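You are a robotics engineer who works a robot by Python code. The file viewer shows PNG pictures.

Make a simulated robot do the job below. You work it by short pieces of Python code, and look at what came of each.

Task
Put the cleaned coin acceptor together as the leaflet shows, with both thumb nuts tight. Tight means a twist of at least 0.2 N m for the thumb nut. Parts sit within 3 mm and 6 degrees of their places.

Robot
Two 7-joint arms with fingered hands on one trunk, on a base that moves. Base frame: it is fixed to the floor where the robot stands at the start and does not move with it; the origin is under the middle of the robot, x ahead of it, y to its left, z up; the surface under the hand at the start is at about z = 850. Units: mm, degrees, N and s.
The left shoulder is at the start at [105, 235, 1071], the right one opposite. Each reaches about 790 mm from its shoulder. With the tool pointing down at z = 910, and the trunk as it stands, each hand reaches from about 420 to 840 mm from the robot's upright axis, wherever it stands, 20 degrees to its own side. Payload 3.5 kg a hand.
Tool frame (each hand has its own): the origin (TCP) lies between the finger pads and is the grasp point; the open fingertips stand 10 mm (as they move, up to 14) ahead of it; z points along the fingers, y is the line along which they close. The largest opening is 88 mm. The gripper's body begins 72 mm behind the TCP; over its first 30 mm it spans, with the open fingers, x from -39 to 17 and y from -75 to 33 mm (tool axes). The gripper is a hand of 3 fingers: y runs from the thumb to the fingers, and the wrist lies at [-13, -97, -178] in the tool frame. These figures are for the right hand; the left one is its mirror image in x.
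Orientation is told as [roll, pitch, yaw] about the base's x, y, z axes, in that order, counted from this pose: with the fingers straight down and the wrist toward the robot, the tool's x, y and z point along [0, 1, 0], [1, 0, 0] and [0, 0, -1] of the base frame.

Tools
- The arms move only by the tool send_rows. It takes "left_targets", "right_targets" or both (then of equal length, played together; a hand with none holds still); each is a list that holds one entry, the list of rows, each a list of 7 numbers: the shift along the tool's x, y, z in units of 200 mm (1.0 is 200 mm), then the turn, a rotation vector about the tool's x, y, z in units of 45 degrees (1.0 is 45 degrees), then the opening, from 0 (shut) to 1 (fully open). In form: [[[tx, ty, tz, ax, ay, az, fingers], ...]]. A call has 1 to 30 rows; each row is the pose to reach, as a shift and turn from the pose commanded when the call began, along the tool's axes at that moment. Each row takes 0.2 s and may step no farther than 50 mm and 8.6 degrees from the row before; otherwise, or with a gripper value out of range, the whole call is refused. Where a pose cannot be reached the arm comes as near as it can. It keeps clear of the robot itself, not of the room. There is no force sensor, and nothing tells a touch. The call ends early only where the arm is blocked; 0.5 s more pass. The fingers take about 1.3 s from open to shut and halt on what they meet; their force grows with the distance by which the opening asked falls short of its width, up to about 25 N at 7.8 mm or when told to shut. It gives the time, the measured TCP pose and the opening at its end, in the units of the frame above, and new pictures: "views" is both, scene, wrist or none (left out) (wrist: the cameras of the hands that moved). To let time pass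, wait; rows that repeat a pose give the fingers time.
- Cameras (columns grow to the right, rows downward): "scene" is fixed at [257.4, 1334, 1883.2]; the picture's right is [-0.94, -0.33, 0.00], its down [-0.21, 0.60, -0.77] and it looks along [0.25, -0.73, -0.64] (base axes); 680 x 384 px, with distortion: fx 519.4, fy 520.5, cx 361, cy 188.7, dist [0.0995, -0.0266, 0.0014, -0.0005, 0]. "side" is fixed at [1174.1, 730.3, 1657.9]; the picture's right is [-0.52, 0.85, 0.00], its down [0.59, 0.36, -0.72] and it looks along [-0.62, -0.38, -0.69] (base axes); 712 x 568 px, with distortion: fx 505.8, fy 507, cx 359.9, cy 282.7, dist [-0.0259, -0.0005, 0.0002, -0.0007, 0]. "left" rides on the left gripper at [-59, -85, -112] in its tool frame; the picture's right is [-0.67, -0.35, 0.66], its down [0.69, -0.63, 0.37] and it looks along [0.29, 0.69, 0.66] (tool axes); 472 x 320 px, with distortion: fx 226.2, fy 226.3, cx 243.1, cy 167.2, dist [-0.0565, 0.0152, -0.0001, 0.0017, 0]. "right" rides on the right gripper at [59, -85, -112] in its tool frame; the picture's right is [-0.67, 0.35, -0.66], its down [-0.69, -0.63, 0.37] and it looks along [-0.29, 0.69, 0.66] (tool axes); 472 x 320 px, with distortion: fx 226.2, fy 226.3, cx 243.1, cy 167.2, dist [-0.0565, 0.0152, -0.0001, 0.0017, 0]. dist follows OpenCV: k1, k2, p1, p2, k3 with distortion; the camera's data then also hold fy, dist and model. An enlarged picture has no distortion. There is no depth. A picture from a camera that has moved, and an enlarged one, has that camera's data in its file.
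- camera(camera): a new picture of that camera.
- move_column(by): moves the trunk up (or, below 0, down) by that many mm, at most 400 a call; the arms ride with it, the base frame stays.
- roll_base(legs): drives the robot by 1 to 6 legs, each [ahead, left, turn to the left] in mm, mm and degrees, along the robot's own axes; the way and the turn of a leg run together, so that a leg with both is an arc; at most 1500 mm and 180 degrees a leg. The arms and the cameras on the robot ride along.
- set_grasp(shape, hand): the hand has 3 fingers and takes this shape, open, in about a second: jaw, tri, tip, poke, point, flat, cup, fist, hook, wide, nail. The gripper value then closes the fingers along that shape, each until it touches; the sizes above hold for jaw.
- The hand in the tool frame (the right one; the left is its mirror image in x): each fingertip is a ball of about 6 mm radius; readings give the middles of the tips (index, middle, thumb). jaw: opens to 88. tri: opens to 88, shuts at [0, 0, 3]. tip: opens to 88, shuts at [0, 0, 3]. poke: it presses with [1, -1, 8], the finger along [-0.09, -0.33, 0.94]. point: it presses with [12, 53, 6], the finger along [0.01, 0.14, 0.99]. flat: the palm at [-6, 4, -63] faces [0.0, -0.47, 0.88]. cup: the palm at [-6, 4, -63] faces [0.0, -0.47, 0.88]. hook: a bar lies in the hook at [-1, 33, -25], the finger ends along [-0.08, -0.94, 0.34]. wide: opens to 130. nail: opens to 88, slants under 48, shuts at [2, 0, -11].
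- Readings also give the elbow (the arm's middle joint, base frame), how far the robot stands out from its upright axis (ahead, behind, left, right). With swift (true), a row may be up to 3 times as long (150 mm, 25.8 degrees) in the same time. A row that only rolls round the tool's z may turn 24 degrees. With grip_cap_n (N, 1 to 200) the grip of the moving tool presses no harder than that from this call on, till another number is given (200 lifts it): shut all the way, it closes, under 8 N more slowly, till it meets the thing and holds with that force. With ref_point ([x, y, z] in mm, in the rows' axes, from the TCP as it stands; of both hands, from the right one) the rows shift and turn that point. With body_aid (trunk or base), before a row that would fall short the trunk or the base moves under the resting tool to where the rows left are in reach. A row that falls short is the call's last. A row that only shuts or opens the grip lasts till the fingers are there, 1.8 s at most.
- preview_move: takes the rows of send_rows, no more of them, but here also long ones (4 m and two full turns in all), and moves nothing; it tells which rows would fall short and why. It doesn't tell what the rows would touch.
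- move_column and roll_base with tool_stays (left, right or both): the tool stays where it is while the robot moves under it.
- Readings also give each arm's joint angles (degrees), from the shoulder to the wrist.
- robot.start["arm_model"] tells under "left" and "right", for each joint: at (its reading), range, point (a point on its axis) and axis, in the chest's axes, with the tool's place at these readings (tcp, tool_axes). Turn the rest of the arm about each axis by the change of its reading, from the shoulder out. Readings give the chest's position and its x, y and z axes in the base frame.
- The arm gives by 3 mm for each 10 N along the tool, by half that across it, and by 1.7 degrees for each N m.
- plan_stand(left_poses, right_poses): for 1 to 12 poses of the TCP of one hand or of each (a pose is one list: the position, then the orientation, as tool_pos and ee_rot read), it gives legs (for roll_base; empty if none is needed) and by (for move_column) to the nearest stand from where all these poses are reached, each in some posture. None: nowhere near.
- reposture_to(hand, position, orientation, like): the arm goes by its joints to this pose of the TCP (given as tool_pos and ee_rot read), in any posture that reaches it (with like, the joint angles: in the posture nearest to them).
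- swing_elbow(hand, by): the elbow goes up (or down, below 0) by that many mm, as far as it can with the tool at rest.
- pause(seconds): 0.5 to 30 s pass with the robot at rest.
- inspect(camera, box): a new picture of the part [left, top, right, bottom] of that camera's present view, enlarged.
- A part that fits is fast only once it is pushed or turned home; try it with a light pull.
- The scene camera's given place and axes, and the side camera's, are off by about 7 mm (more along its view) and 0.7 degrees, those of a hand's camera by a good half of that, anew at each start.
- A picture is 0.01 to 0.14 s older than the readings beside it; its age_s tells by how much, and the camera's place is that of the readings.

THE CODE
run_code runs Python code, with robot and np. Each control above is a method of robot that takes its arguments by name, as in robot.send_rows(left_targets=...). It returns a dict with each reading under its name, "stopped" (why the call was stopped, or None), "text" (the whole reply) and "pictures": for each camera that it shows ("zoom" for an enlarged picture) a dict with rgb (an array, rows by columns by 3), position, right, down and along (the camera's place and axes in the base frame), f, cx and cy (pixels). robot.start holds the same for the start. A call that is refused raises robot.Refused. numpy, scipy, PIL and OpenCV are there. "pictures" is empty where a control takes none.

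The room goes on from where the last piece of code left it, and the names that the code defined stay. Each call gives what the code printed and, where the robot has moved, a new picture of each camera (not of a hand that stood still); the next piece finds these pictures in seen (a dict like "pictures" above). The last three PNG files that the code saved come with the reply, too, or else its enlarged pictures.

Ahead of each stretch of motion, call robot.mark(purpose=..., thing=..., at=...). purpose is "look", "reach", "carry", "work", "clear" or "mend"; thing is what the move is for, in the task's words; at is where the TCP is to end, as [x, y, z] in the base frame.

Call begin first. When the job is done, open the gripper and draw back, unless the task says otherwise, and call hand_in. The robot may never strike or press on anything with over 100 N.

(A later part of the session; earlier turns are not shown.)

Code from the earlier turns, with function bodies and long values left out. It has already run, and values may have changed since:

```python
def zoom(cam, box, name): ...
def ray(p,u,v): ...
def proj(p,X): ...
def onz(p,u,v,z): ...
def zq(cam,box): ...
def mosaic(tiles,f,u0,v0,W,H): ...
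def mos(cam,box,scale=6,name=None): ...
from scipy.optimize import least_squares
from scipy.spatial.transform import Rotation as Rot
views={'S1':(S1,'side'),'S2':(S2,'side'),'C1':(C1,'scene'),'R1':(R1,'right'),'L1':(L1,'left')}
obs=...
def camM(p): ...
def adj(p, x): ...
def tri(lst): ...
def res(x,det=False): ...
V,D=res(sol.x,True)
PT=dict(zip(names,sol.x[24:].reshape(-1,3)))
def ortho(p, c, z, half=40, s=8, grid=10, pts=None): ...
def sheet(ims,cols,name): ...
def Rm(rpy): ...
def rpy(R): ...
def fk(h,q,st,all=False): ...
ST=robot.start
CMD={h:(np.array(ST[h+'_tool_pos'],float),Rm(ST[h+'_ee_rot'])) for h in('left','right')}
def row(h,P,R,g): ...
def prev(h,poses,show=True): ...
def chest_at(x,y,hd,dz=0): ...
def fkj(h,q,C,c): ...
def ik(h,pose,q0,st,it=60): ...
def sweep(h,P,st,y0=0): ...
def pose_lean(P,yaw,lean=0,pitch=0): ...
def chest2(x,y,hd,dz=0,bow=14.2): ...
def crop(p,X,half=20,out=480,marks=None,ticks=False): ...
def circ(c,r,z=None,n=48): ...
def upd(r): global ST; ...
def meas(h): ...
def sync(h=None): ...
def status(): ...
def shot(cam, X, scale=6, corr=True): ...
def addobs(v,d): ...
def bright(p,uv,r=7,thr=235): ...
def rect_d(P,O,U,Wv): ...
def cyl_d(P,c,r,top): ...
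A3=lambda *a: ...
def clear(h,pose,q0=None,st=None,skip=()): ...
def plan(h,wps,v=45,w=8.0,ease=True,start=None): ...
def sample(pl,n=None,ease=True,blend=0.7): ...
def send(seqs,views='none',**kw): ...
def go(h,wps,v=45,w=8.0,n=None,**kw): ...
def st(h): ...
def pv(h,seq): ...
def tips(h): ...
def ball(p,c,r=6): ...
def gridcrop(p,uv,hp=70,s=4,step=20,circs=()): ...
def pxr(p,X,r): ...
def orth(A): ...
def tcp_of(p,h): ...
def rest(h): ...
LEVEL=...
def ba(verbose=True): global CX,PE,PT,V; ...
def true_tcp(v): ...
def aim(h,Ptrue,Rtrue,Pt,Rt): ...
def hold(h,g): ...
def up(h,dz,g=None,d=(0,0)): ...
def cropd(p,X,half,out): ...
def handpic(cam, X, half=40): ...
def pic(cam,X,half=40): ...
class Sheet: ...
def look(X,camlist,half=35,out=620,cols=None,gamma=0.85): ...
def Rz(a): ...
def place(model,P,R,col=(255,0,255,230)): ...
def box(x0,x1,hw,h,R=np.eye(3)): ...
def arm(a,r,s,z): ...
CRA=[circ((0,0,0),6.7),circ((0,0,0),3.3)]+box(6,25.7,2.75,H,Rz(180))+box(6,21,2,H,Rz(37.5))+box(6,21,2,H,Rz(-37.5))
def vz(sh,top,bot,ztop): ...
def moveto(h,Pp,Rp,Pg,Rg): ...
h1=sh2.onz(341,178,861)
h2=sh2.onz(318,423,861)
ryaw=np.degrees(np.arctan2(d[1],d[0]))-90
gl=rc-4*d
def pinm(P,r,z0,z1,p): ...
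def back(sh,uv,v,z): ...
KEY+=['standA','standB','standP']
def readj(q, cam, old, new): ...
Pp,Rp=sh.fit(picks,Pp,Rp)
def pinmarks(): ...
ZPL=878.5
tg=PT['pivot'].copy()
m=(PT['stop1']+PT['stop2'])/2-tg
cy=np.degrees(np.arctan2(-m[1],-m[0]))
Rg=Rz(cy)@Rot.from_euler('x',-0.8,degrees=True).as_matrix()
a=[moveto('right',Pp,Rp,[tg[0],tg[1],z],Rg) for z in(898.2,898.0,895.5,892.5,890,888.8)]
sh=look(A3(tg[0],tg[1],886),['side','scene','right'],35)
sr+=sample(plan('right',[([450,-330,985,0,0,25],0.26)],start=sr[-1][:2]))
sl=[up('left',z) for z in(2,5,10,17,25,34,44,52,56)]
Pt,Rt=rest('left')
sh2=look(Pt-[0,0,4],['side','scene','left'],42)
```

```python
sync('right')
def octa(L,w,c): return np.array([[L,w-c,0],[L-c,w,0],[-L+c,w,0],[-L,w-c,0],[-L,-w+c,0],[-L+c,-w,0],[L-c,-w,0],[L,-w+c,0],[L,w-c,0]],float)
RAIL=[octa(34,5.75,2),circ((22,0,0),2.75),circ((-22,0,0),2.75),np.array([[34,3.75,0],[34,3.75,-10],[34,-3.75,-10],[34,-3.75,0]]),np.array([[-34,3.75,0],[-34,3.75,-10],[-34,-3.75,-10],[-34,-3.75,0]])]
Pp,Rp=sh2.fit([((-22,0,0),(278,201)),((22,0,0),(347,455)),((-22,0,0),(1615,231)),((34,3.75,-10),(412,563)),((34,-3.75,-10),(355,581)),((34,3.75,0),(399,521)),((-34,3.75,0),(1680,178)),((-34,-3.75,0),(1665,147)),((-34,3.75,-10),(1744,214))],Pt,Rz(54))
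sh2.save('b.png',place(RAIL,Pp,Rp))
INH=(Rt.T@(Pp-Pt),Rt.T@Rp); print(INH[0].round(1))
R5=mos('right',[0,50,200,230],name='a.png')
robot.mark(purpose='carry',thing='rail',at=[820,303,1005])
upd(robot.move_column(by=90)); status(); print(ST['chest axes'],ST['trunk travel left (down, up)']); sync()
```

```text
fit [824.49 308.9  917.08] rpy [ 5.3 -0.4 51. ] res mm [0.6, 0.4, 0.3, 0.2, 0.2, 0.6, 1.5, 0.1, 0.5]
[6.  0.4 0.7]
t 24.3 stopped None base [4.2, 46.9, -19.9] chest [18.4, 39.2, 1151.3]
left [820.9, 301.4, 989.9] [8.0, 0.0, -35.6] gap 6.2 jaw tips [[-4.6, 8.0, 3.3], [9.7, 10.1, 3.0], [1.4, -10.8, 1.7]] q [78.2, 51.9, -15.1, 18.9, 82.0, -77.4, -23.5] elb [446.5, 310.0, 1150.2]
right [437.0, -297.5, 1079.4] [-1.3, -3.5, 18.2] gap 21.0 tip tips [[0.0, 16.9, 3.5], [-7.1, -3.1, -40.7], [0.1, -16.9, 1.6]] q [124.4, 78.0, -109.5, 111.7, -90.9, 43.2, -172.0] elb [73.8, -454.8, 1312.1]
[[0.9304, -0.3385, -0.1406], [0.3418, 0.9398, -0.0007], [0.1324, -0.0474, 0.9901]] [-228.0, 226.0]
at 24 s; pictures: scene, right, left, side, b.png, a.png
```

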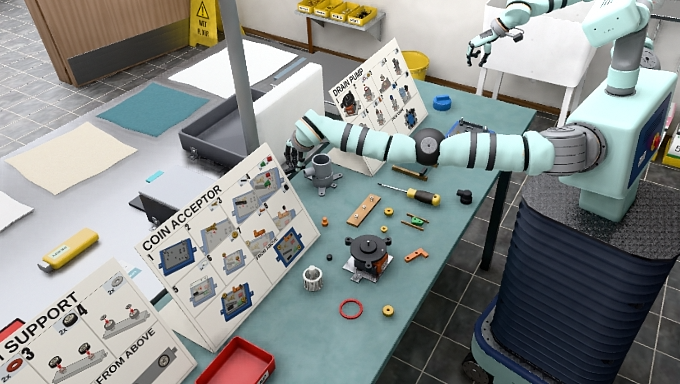

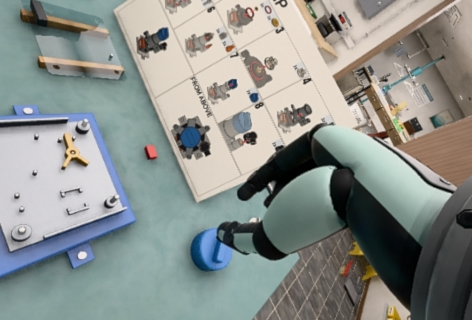

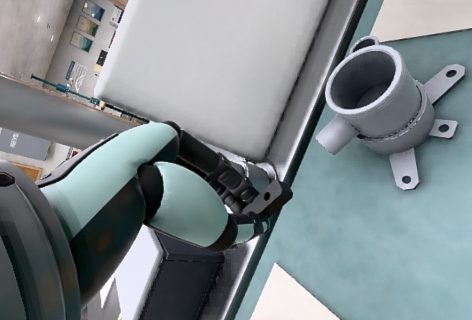

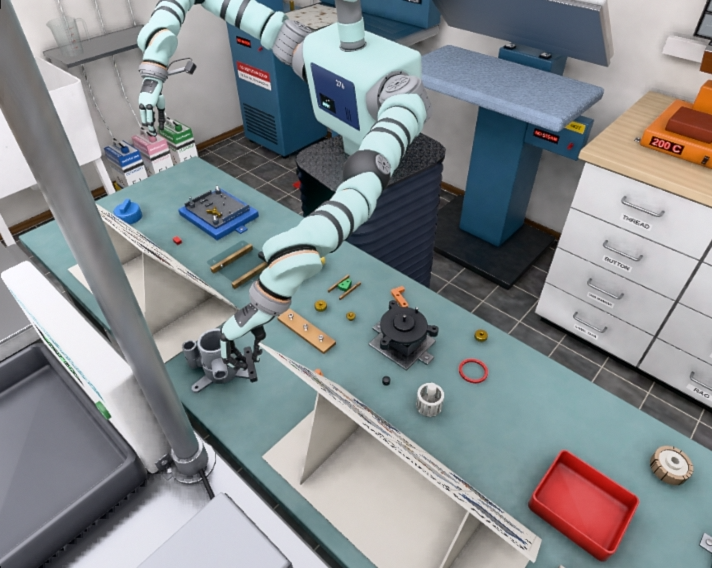

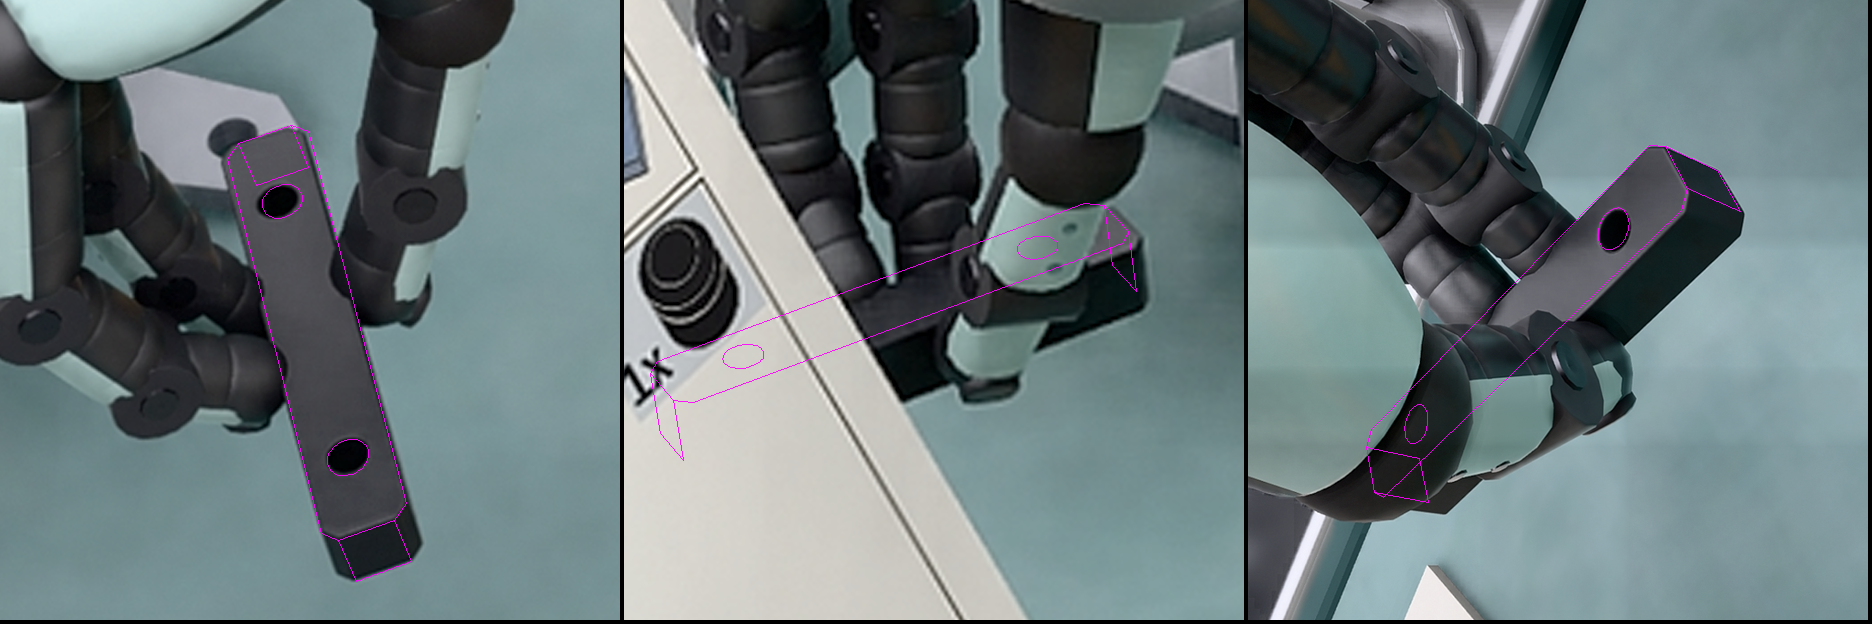

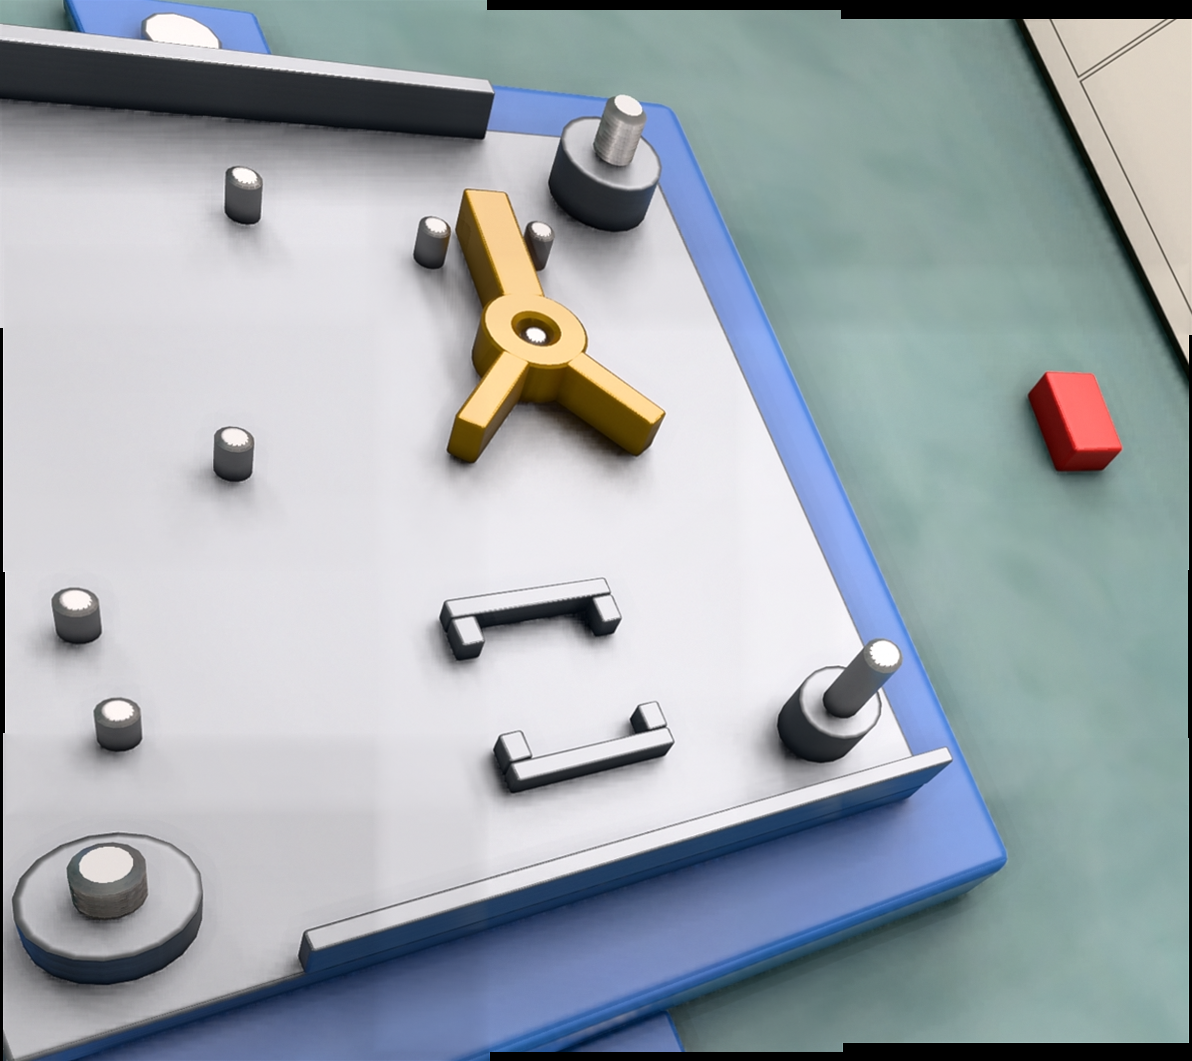

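```python
views['R5']=(R5,'right')
addobs('R5',{k:bright(R5,uv,32 if k=='studB' else 20,215) for k,uv in {'studA':(628,104),'stop2':(434,223),'rail1':(245,175),'rail2':(235,436),'wp1':(75,599),'wp2':(117,709),'studB':(106,864),'post':(883,654)}.items()})
addobs('R5',{'bk1':(444,601),'bk2':(605,578),'bk3':(516,781),'bk4':(672,743),'m1':(1044,374),'m2':(1093,374),'m3':(1121,448),'m4':(1072,450)})
addobs('R2',{'bk1':(766,579),'bk2':(806,506),'bk3':(869,628),'bk4':(906,552),'m1':(846,112),'m2':(865,88),'m3':(919,129),'m4':(899,152)})
addobs('R4',{'bk1':(797,806),'bk2':(863,664),'bk3':(959,932),'bk4':(994,772)})
addobs('S1',{'m1':(463,400),'m2':(437,412),'m3':None,'m4':None})
obs['m3'].pop('S1'); obs['m4'].pop('S1'); obs['m1'].pop('S1'); obs['m2'].pop('S1')
LEVEL+= [['bk1','bk2','bk3','bk4'],['m1','m2','m3','m4']]; KEY+=['bk1','bk2','bk3','bk4','m1','m2','m3','m4']
ba(2)
def tool_for(INH,Pg,Rg):
    Rt=Rg@INH[1].T; return list(np.asarray(Pg)-Rt@INH[0])+list(rpy(Rt))
rt=(PT['rail1']+PT['rail2'])/2; d=PT['rail1']-PT['rail2']; rty=np.degrees(np.arctan2(d[1],d[0])); print(rt,rty,np.linalg.norm(d))
Rg=Rz(rty)@Rot.from_euler('x',2.5,degrees=True).as_matrix()
a2=tool_for(INH,[rt[0],rt[1],901.5],Rg); print(np.round(a2,1))
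a1=list(a2); a1[2]+=32; a1[1]+=10
sl=sample(plan('left',[([680,240,985]+list(rpy(CMD['left'][1])),0),([470,-10,960]+a2[3:],0),(a1,0),(a2,0)],v=42),blend=0.9)
pv('left',sl)
q=ST['left_joint angles']
for P,R,g in sl[::3]+[sl[-1]]:
    c=clear('left',list(P)+list(rpy(R)),q,skip=('accept',)); q=c[2]; print(P.round(0),c[0][0],c[2],c[3])
```

```text
cost 121.1 4
side [0.3 0.8 2. ] [0.23 0.17 0.27]
scene [-0.9  0.   4.3] [-0.2  -0.29  0.09]
right [-1.7 -2.4 -2.7] [-0.51 -0.03  0.2 ]
left [-1.4 -0.  -1. ] [ 0.09 -0.02 -0.22]
R1 [-0.2 -0.8 -0.6] [ 0.04 -0.09 -0.03]; L1 [-0.2  0.1 -0.9] [ 0.   -0.04 -0.03]; R2 [-0.1 -0.1  0.3] [-0.08 -0.01  0.04]; L2 [ 0.8 -0.2  0.2] [ 0.01  0.11 -0.06]; R3 [ 0.6  0.3 -0. ] [-0.02  0.05 -0.01]; L3 [0.  0.6 0.3] [-0.04 -0.01  0.02]; R4 [1.  0.1 0.4] [-0.03  0.08  0.26]; R5 [-1.3  0.1 -0.2] [ 0.01 -0.   -0.16]; 
tips [[-0.7, 0.5], [0.8, 0.1], [-0.2, -1.3], [-0.7, 0.8], [0.0, 0.5], [0.7, -0.2], [0.4, -0.0], [-1.2, 0.5], [0.8, -0.3]]
studA [ 467.2 -128.7  902. ] {}
studB [ 360.8 -218.3  902. ] {}
post [ 445.9 -232.1  909.6] {}
pivot [ 439.5 -158.   886.6] {}
stop1 [ 450.2 -139.7  886.6] {}
stop2 [ 436.2 -137.   886.7] {}
rail1 [ 417.2 -126.1  886.6] {}
rail2 [ 397.4 -165.3  886.6] {}
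wp1 [ 374.  -182.1  886.6] {}
wp2 [ 371.2 -196.8  886.6] {}
cA [595.3  65.3 867.4] {'C1': [0.1, 1.9]}
cP [573.8 -38.1 867.4] {}
cB [488.9 -24.4 867.4] {}
cpin [579.3  -8.9 873.4] {}
cradle [373.4  52.6 860.9] {}
nut1 [558.  257.3 863.9] {}
nut2 [457.8 589.7 863.9] {}
w1 [477.6 262.8 860.9] {}
w2 [463.2 267.4 860.9] {}
lv1 [457.9 411.3 858.9] {}
lv2 [441.4 386.2 858.8] {}
r1 [813.3 292.8 860.9] {}
r2 [839.9 327.8 860.9] {}
cap [655.3 474.9 861.8] {}
leafc [656.5 110.9 852.5] {}
standA [ 467.4 -128.8  889.8] {'R4': [1.9, -1.3]}
standB [ 360.7 -218.5  889.8] {}
standP [ 445.9 -232.4  889.8] {}
bk1 [ 407.7 -194.4  884.3] {}
bk2 [ 427.5 -199.1  884.7] {'R5': [-1.6, 3.7], 'R2': [7.2, 0.5], 'R4': [-5.8, -7.7]}
bk3 [ 402.5 -222.6  884.4] {'R5': [1.8, -1.3], 'R4': [-0.8, 2.4]}
bk4 [ 422.8 -226.1  884.2] {'R5': [1.1, -2.1]}
m1 [ 550.1 -174.9  861.4] {'R5': [2.7, -0.3], 'R2': [-1.8, 1.7]}
m2 [ 562.5 -178.   861.4] {'R5': [-1.7, 0.4]}
m3 [ 556.9 -198.   861.4] {}
m4 [ 544.5 -194.6  861.3] {'R5': [2.8, -0.8], 'R2': [-1.1, 3.3]}
[ 407.26800818 -145.70461765  886.62757171] 63.21454423444394 43.947280920994565
[ 404.6 -151.1  901.4    7.4   -3.   -23.2]
left 18 every row is in reach
[802. 293. 989.] (64, 'coinleaf', 'h6') [68.0, 55.0, -14.0, 38.0, 84.0, -82.0, -11.0] [434.0, 340.0, 1113.0]
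[693. 243. 985.] (88, 'housing', 'h2') [43.0, 65.0, -11.0, 88.0, 88.0, -89.0, 24.0] [374.0, 427.0, 1067.0]
[611. 158. 977.] (96, 'drainleaf', 'h2') [41.0, 64.0, -18.0, 112.0, 82.0, -97.0, 55.0] [371.0, 427.0, 1057.0]
[534.  66. 968.] (97, 'pump', 'fore0.0') [51.0, 55.0, -33.0, 125.0, 79.0, -117.0, 89.0] [402.0, 371.0, 1044.0]
[461. -29. 956.] (116, 'driver', 'fore0.0') [64.0, 39.0, -51.0, 126.0, 86.0, -140.0, 124.0] [430.0, 267.0, 1041.0]
[ 411. -131.  929.] (99, 'driver', 'fore0.0') [72.0, 20.0, -63.0, 111.0, 84.0, -143.0, 136.0] [418.0, 160.0, 1039.0]
[ 405. -151.  901.] (83, 'elbowpart', 'fore0.0') [70.0, 16.0, -65.0, 106.0, 76.0, -138.0, 132.0] [405.0, 145.0, 1022.0]
at 24 s; pictures: scene, side
```

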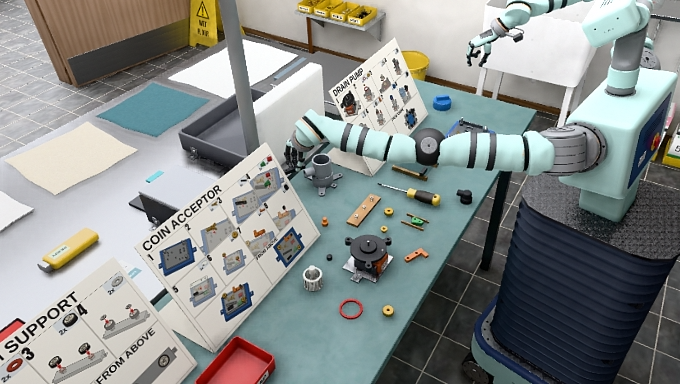

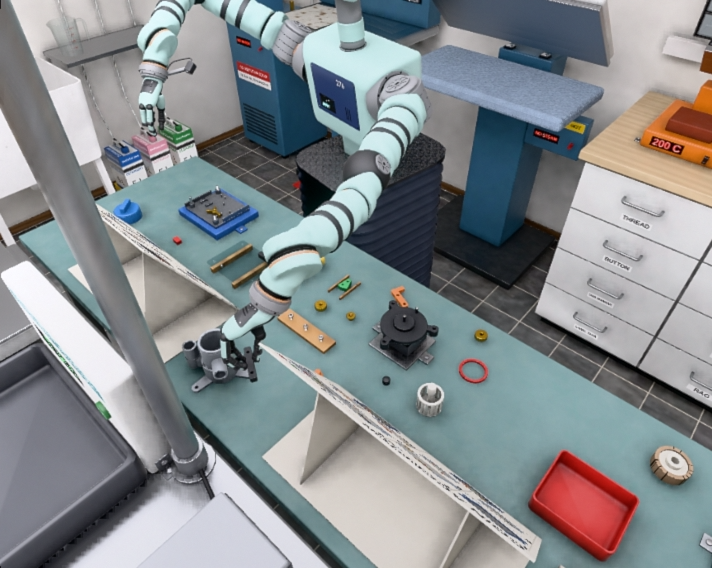

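```python
for v in('R2','R4'): obs['bk2'].pop(v)
LEVEL[-2].remove('bk2'); KEY.remove('bk2')
a2[2]+=1.0
sl=sample(plan('left',[([680,240,985]+list(rpy(CMD['left'][1])),0),([470,-10,960]+a2[3:],0),(a1,0),(a2,0)],v=42),blend=0.9)
robot.mark(purpose='carry',thing='rail',at=a2[:3])
send({'left':sl}); st('left')
ba(False); ZP=PT['pivot'][2]
X=A3(rt[0],rt[1],893)
sh=look(X,['side','scene','left','right'],45,760,2); sh.save('a.png',pinmarks())
```

```text
left t 29.0 [402.2, -149.2, 904.2] [7.7, -2.9, -23.3] gap 6.4 meas-cmd [-2.4  1.9  1.8] tips [[-4.6, 8.0, 3.3], [10.4, 8.7, 2.2], [-0.4, -10.9, 2.4]] q [73, 17, -67, 107, 79, -137, 135] elb [410.6, 145.2, 1037.9]
at 29 s; pictures: scene, left, side, a.png
```

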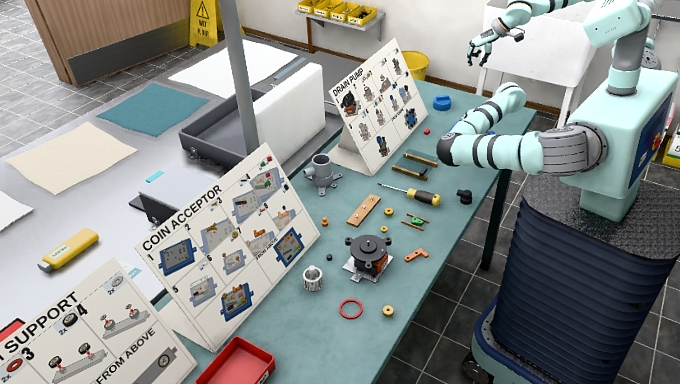

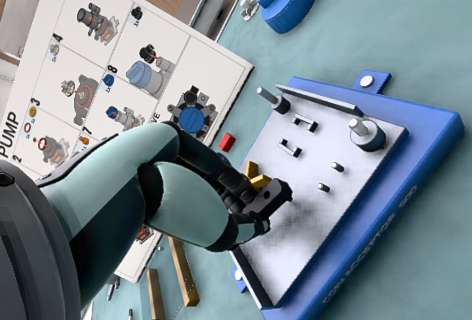

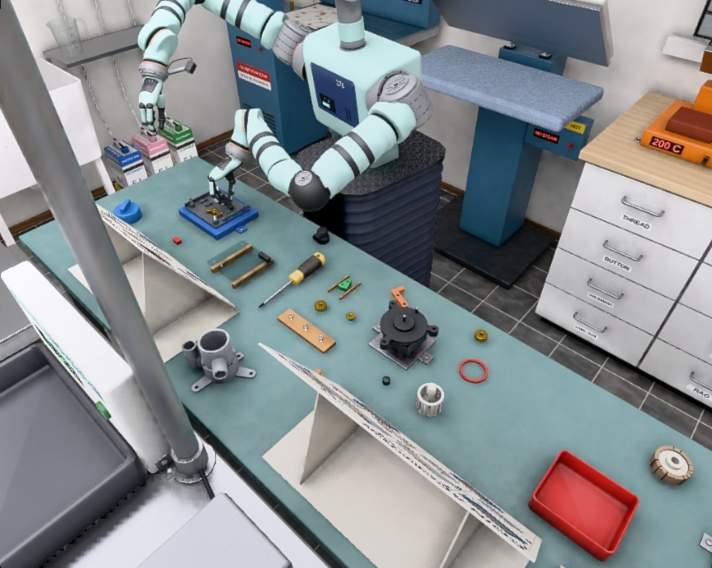

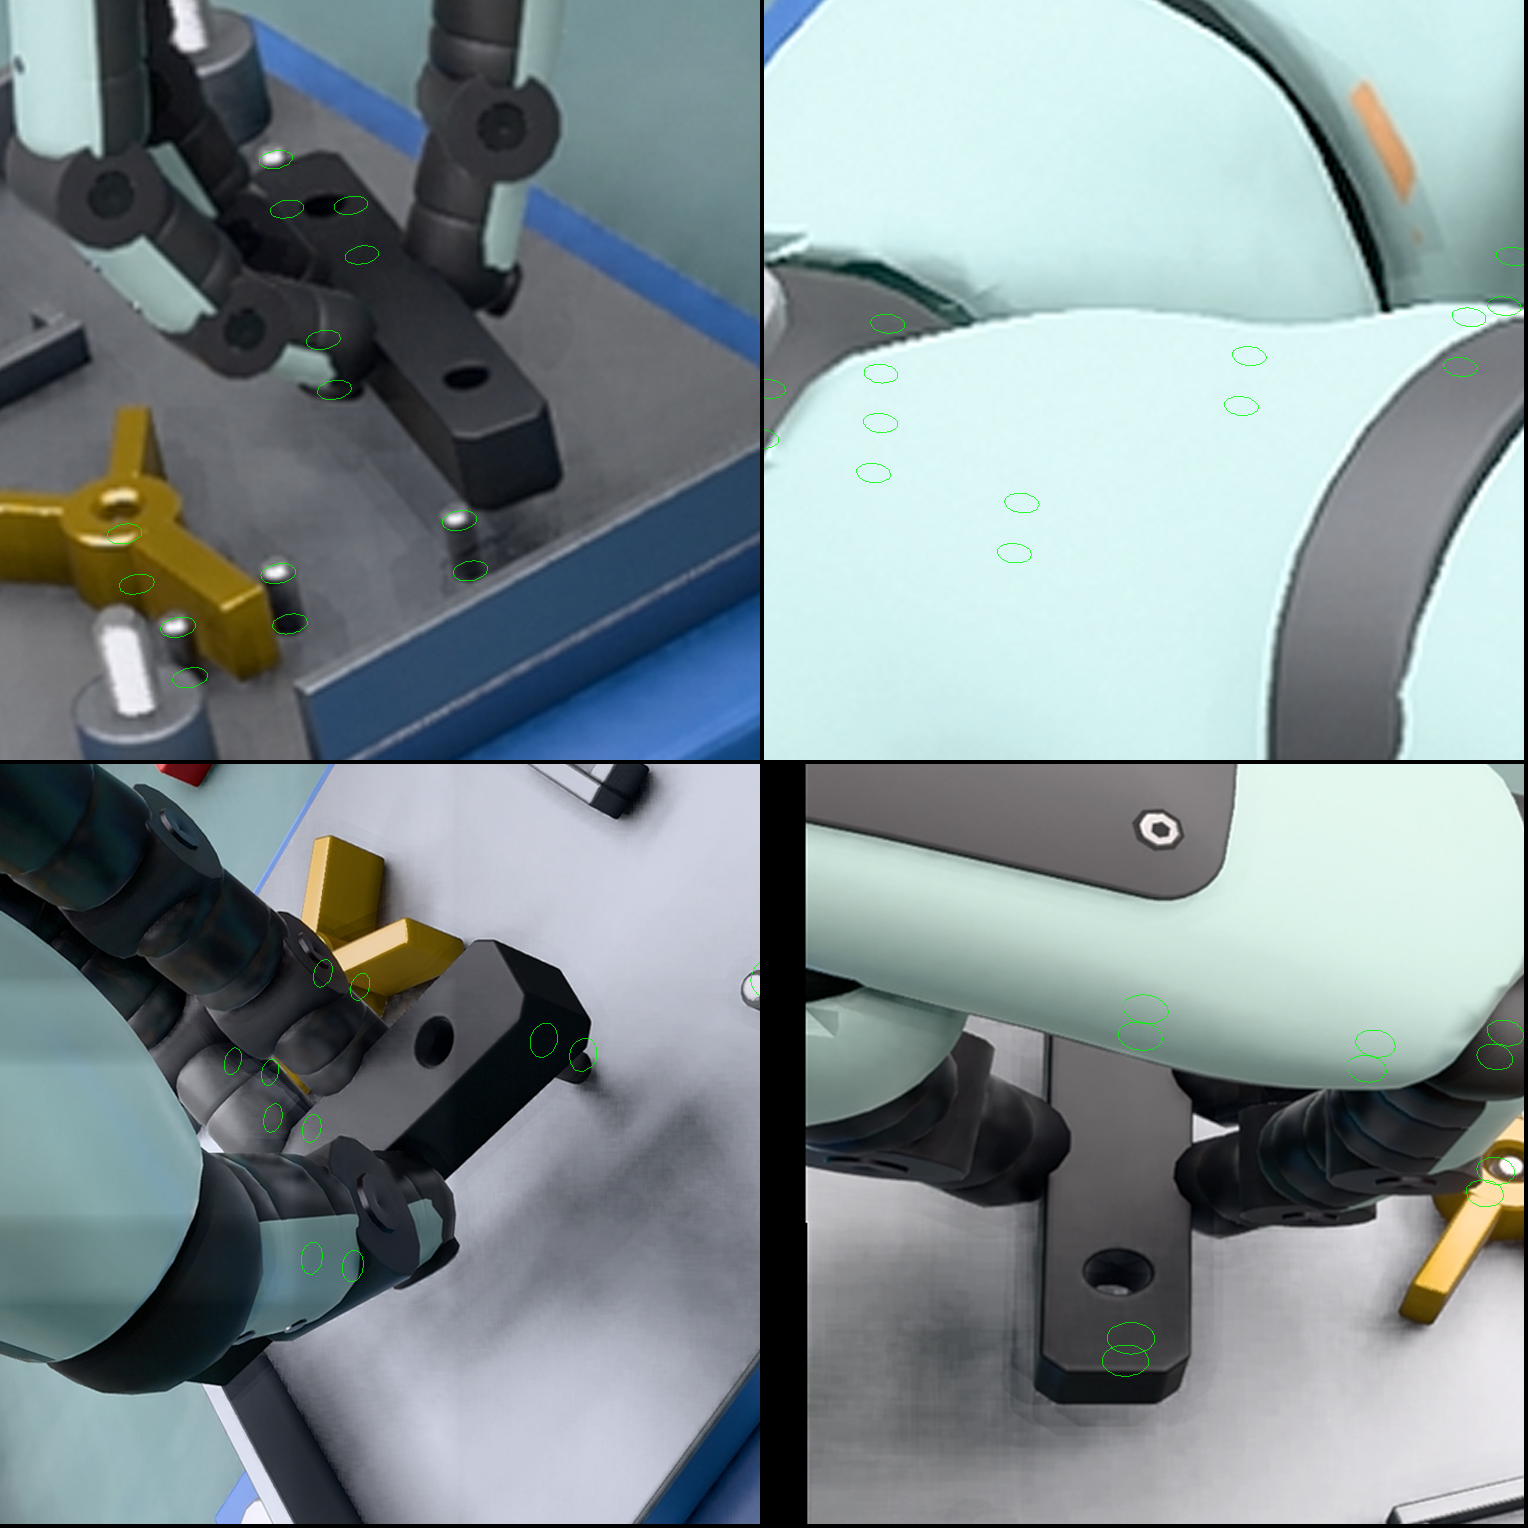

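```python
def anchors(cam,keys,half=6,out=240):
    cr=[]
    for k in keys:
        z=shot(cam,PT[k]); cr.append(cropd(z,PT[k],half,out))
    return cr
def solve_anchor(cam,sa,picks):
    """picks: {key:(u,v)} in sheet sa; returns extra correction in camera axes"""
    def f(x):
        r=[]
        for k,uv in picks.items():
            p,a=sa.at(*uv); q=adj(p,x); X=PT[k] if isinstance(k,str) else A3(*k); r+=list((proj(q,X)-a)*((X-q['position'])@q['along'])/q['f']/0.12)
        return np.r_[r,x[:3]/0.9,np.degrees(x[3:])/0.2]
    o=least_squares(f,np.zeros(6),x_scale=[1,1,1,.003,.003,.003],loss='soft_l1',f_scale=2)
    print(cam,'anchor',o.x[:3].round(2),np.degrees(o.x[3:]).round(2),'res',(o.fun[:-6]*0.12).round(2).tolist()); return o.x
kl=['wp1','wp2','studB','post','bk1']; kr=['wp1','wp2','studB','post','pivot']
sa=Sheet(anchors('left',kl)+anchors('right',kr),5); sa.save('a.png',[(PT[k],(0,255,0,255)) for k in set(kl+kr)])
```

```text
at 29 s; pictures: a.png
```

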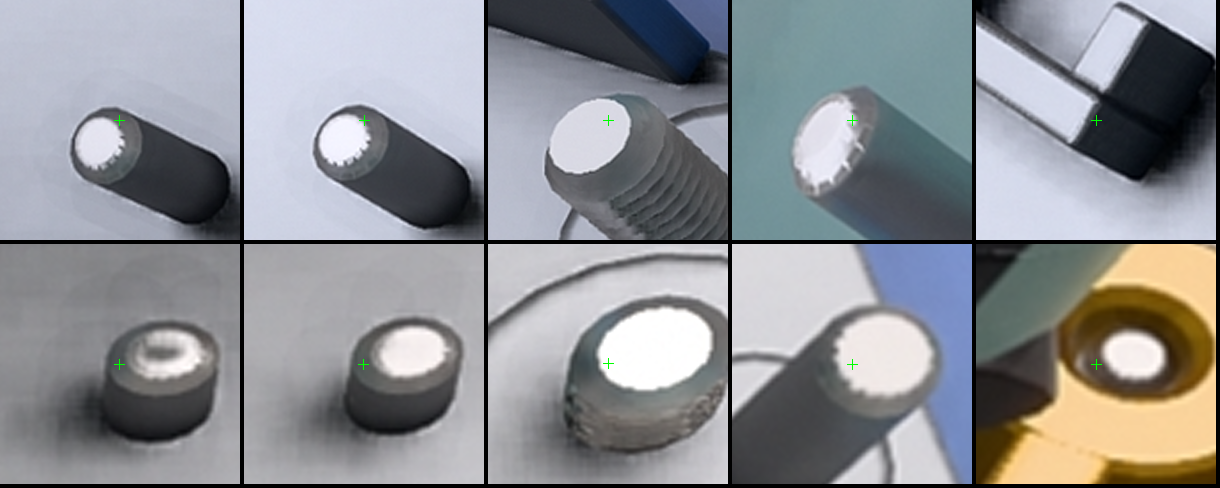

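```python
xl=solve_anchor('left',sa,{'wp1':(100,141),'wp2':(342,139),'studB':(590,137),'post':(827,137),'bk1':(1072,144)})
xr=solve_anchor('right',sa,{'wp1':(166,353),'wp2':(411,351),'studB':(655,349),'post':(883,352),'pivot':(1135,355)})
sh.c[2]=adj(sh.c[2],xl); sh.c[3]=adj(sh.c[3],xr)
picks=[((22,0,0),(466,377)),((-22,0,0),(324,206)),((34,-3.75,0),(470,438)),((34,3.75,0),(531,423)),((34,-3.75,-10),(486,509)),((34,3.75,-10),(549,492)),
((-22,0,0),(434,1041)),((-34,-3.75,0),(494,940)),((-34,3.75,0),(521,984)),((-32,5.75,0),(519,1006)),((-34,3.75,-10),(591,1022)),
((-22,0,0),(1118,1271)),((-34,3.75,0),(1058,1370)),((-34,-3.75,0),(1169,1370)),((-34,3.75,-10),(1058,1402)),((-34,-3.75,-10),(1164,1402))]
Pp,Rp=sh.fit(picks,A3(rt[0],rt[1],904),Rz(rty)); sh.save('a.png',place(RAIL,Pp,Rp)+pinmarks())
for s,k in((22,'rail1'),(-22,'rail2')): print((Pp+Rp@A3(s,0,-10)).round(2),PT[k].round(2))
```

```text
left anchor [ 0.91 -0.68  0.66] [ 0.12  0.14 -0.04] res [-0.05, 0.0, 0.09, 0.05, -0.03, 0.02, -0.01, 0.05, 0.02, -0.17]
right anchor [-0.25 -0.18 -0.95] [-0.14 -0.13 -0.01] res [0.04, -0.01, -0.03, -0.0, -0.07, -0.01, 0.07, -0.04, -0.02, 0.06]
fit [ 404.11 -143.65  904.36] rpy [-0.1 -0.8 63.4] res mm [0.5, 0.2, 0.2, 0.5, 0.2, 0.2, 0.3, 0.3, 0.6, 1.1, 0.8, 0.2, 0.9, 0.8, 0.3, 1.2]
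[ 414.05 -123.86  894.69] [ 417.19 -126.08  886.6 ]
[ 394.34 -163.19  894.04] [ 397.38 -165.33  886.56]
at 29 s; pictures: a.png
```

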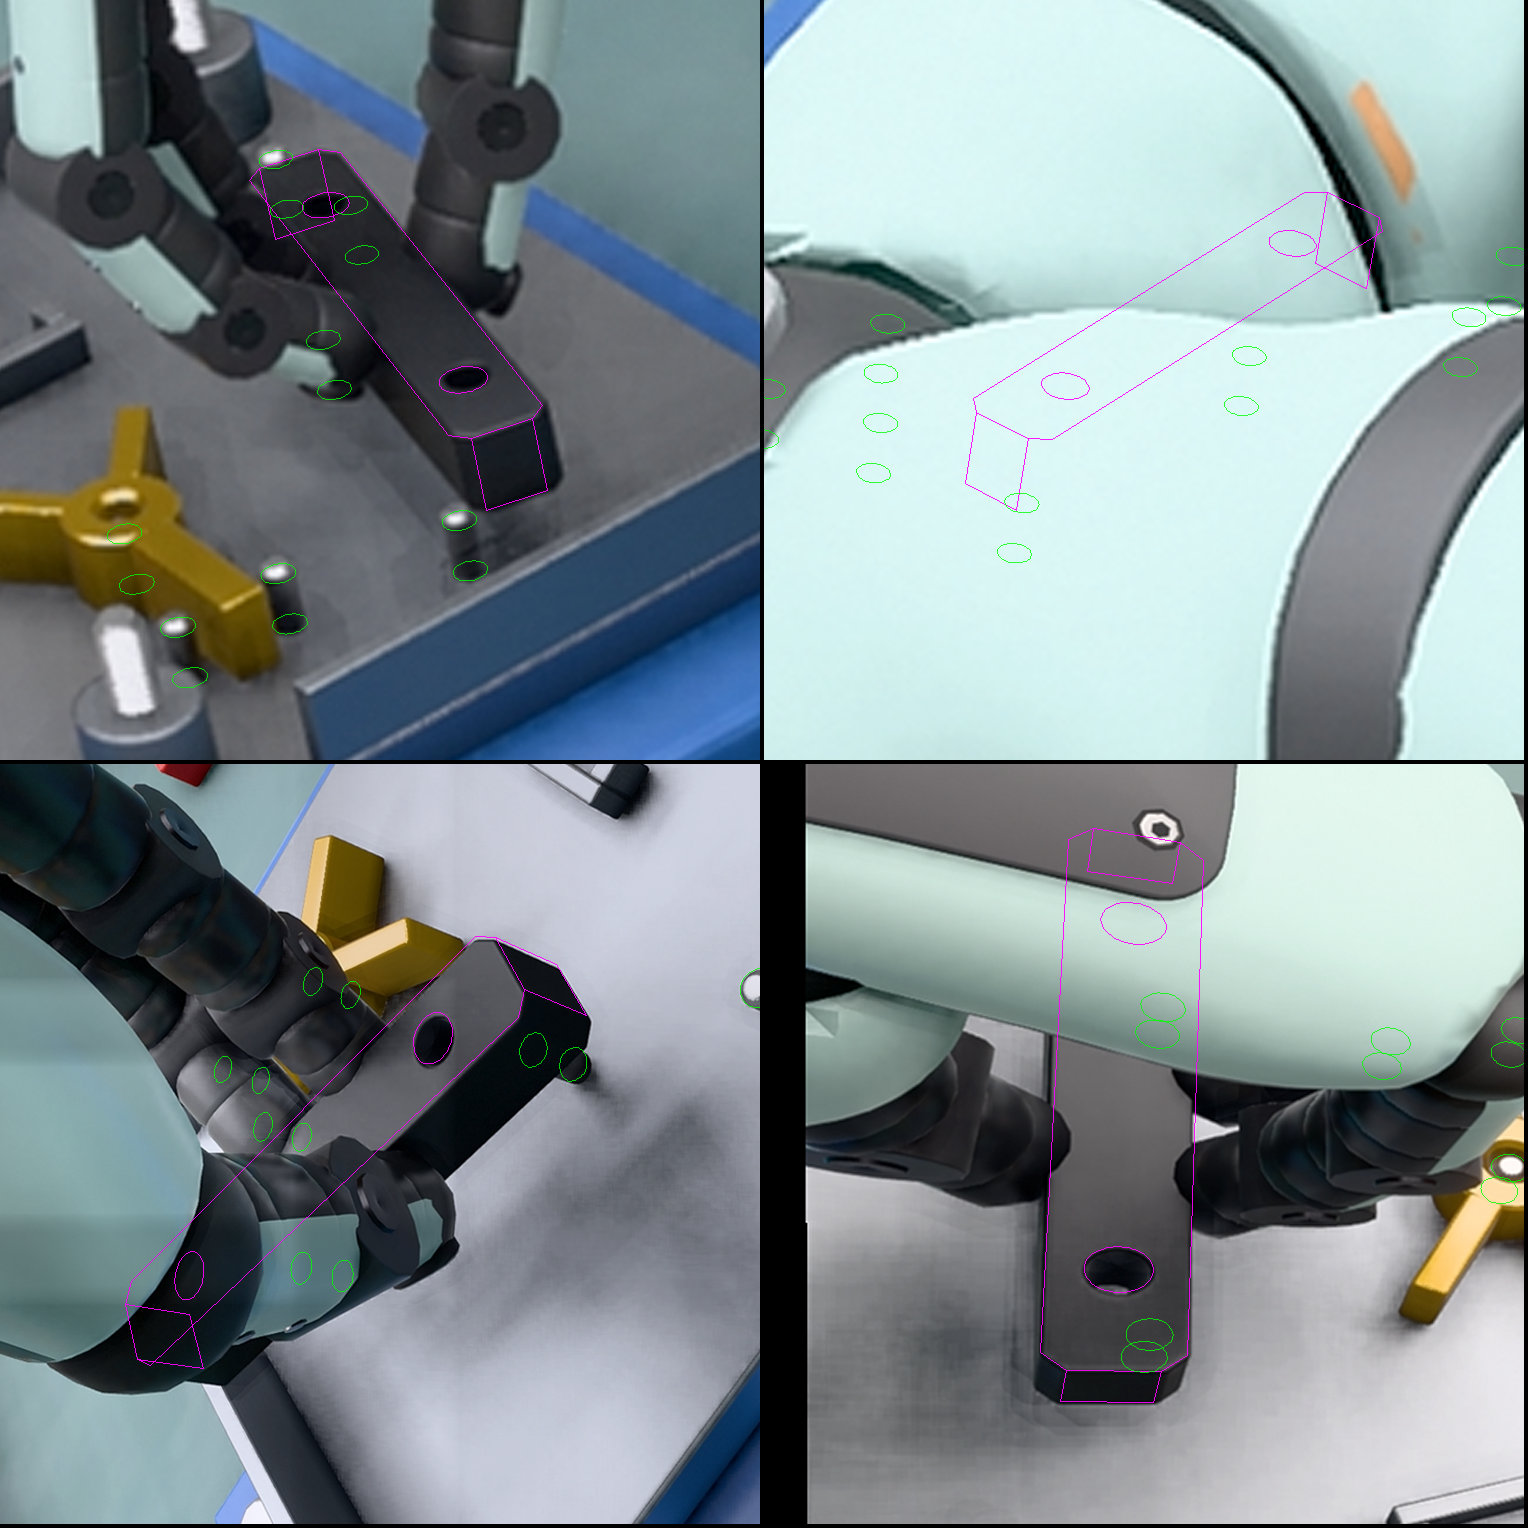

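```python
Rp=Rz(0.4)@Rp; Pp=Pp+Rp@A3(0,0.15,0)
Rg=Rz(rty)
a=[moveto('left',Pp,Rp,[rt[0],rt[1],z],Rg) for z in(901.5,898.6,897.6,896.4,895.0)]
robot.mark(purpose='carry',thing='rail',at=[a[-1][0],a[-1][1],a[-1][2]-6])
send({'left':[(A3(*p[:3]),Rm(p[3:]),0) for p in a]}); st('left')
def look2(X,camlist,half,out,cols,fix={}):
    s=look(X,camlist,half,out,cols)
    for i,c in enumerate(camlist):
        if c in fix: s.c[i]=adj(s.c[i],fix[c])
    return s
sh=look2(A3(rt[0],rt[1],890),['side','right'],42,760,2,{'right':xr}); sh.save('a.png',place(RAIL,A3(rt[0],rt[1],895),Rg)+pinmarks())
```

```text
left t 30.1 [405.2, -151.8, 894.6] [6.9, -2.7, -23.6] gap 6.4 meas-cmd [-2.6  1.4  1.4] tips [[-4.6, 8.0, 3.3], [10.4, 8.7, 2.2], [-0.4, -10.9, 2.4]] q [72, 18, -68, 107, 75, -133, 132] elb [412.6, 147.8, 1031.3]
at 30 s; pictures: scene, left, side, a.png
```

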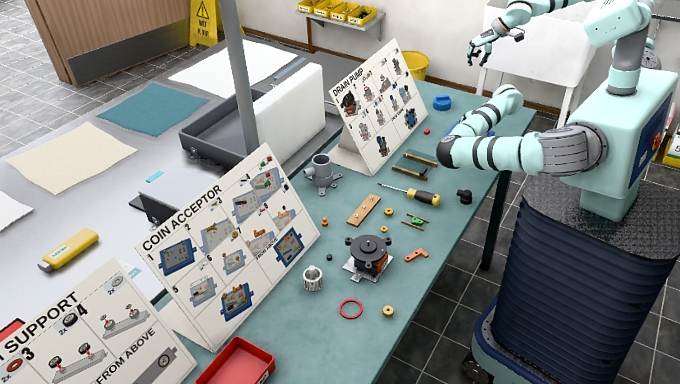

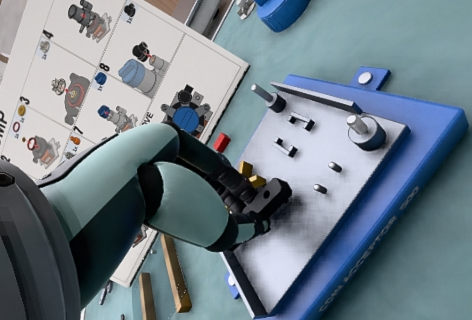

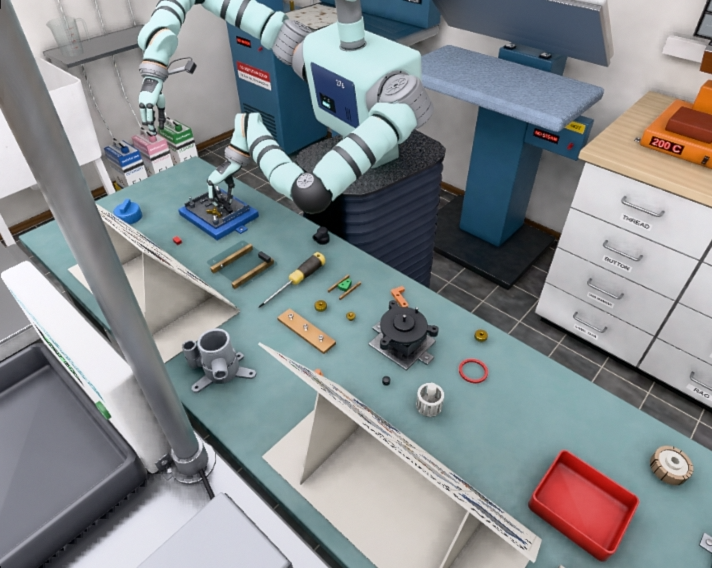

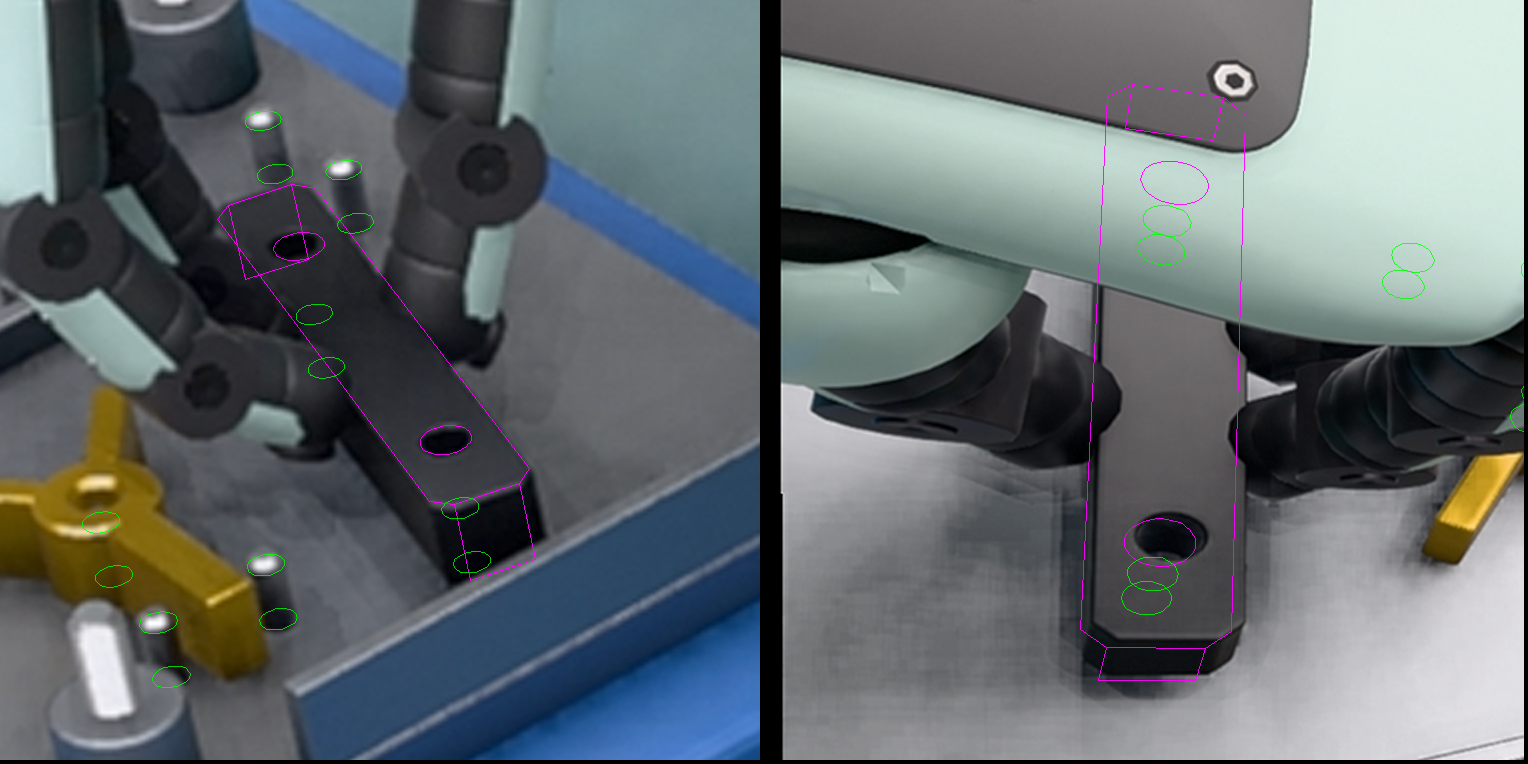

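```python
send({'left':[up('left',-2.2),up('left',-4.6),up('left',-6.4),up('left',-6.4,0.19),up('left',-6.4,0.19)]}); st('left')
Rg=Rz(rty)
sh=look2(A3(rt[0],rt[1],886),['side','right'],42,760,2); sh.save('a.png',place(RAIL,A3(rt[0],rt[1],888.6),Rg)+pinmarks())
d=PT['w1']-PT['w2']; wy=np.degrees(np.arctan2(d[1],d[0])); print(wy,np.linalg.norm(d))
WEDGE=[np.array([[8.6,-6.9,0],[8.6,3,0],[1.8,16.7,0],[-23.9,3.1,0],[-24,-6.8,0],[8.6,-6.9,0]]),circ((0,0,0),2.75),circ((-15,0,0),2.75)]
for c in WEDGE[0][:5]: WEDGE.append(np.array([c,c-[0,0,10]]))
Sheet([cropd(V[v],PT['w1']-[6,-3,0],28,500) for v in('S2','C1','L1','L2')],4).save('b.png',place(WEDGE,PT['w1'],Rz(wy)))
wg=PT['w1']+Rz(wy)@A3(-9,4.9,0); print(wg)
wp=pose_lean([wg[0],wg[1],880],wy+12.4,0,-2.3)
sl=[up('left',5),up('left',18),up('left',38)]
sl+=sample(plan('left',[([440,60,950,3,0,-15],0.3),(wp[:2]+[915]+wp[3:],0.5)],start=sl[-1][:2]),blend=0.9)
pv('left',sl+[(A3(wp[0],wp[1],858),Rm(wp[3:]),0.5)])
q=ST['left_joint angles']
for P,R,g in sl[::3]+[sl[-1],(A3(wp[0],wp[1],858),Rm(wp[3:]),0.5)]:
    c=clear('left',list(P)+list(rpy(R)),q,skip=('accept',)); q=c[2]; print(P.round(0),c[0][0],c[1],c[2],c[3])
```

```text
left t 32.1 [406.0, -151.3, 889.2] [6.9, -2.7, -23.6] gap 16.5 meas-cmd [-1.8  1.9  2.4] tips [[-3.1, 14.4, 4.1], [10.4, 14.0, 3.0], [-0.5, -15.2, 1.5]] q [71, 18, -68, 106, 74, -132, 131] elb [409.3, 152.9, 1029.2]
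-17.531331350487587 15.09929193260853
[470.55496551 270.21167919 860.91057099]
left 16 left hand would fall short: row 10, 11, 12, 13, 14, 15, 16 (row 10: joint 4, 6 at its end (1 is at the shoulder); short by 8.0 mm and 0.0 degrees; another posture of the arm reaches the last pose; with body_aid the robot looks for a place from which the rows are in reach)
[ 408. -153.  892.] (93, 'driver', 'fore0.0') 0.0 [71.0, 18.0, -68.0, 106.0, 73.0, -130.0, 129.0] [409.0, 149.0, 1031.0]
[ 411. -133.  927.] (107, 'driver', 'fore0.0') 0.0 [73.0, 22.0, -64.0, 112.0, 82.0, -138.0, 135.0] [420.0, 162.0, 1047.0]
[429. -12. 942.] (131, 'elbowpart', 'h4') 0.0 [66.0, 44.0, -58.0, 132.0, 91.0, -140.0, 139.0] [432.0, 282.0, 1059.0]
[447. 109. 942.] (88, 'elbowpart', 'h4') 0.3 [40.0, 60.0, -33.0, 144.0, 86.0, -132.0, 122.0] [367.0, 410.0, 1033.0]
[465. 230. 922.] (68, 'driver', 'h2') 0.0 [2.0, 61.0, 4.0, 144.0, 72.0, -110.0, 89.0] [236.0, 492.0, 1002.0]
[471. 270. 915.] (88, 'driver', 'h2') 0.0 [-7.0, 54.0, 15.0, 141.0, 71.0, -106.0, 77.0] [194.0, 492.0, 979.0]
[471. 270. 858.] (63, 'driver', 'h2') 0.0 [-10.0, 45.0, 10.0, 137.0, 56.0, -97.0, 67.0] [161.0, 470.0, 943.0]
at 32 s; pictures: scene, left, side, a.png
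```

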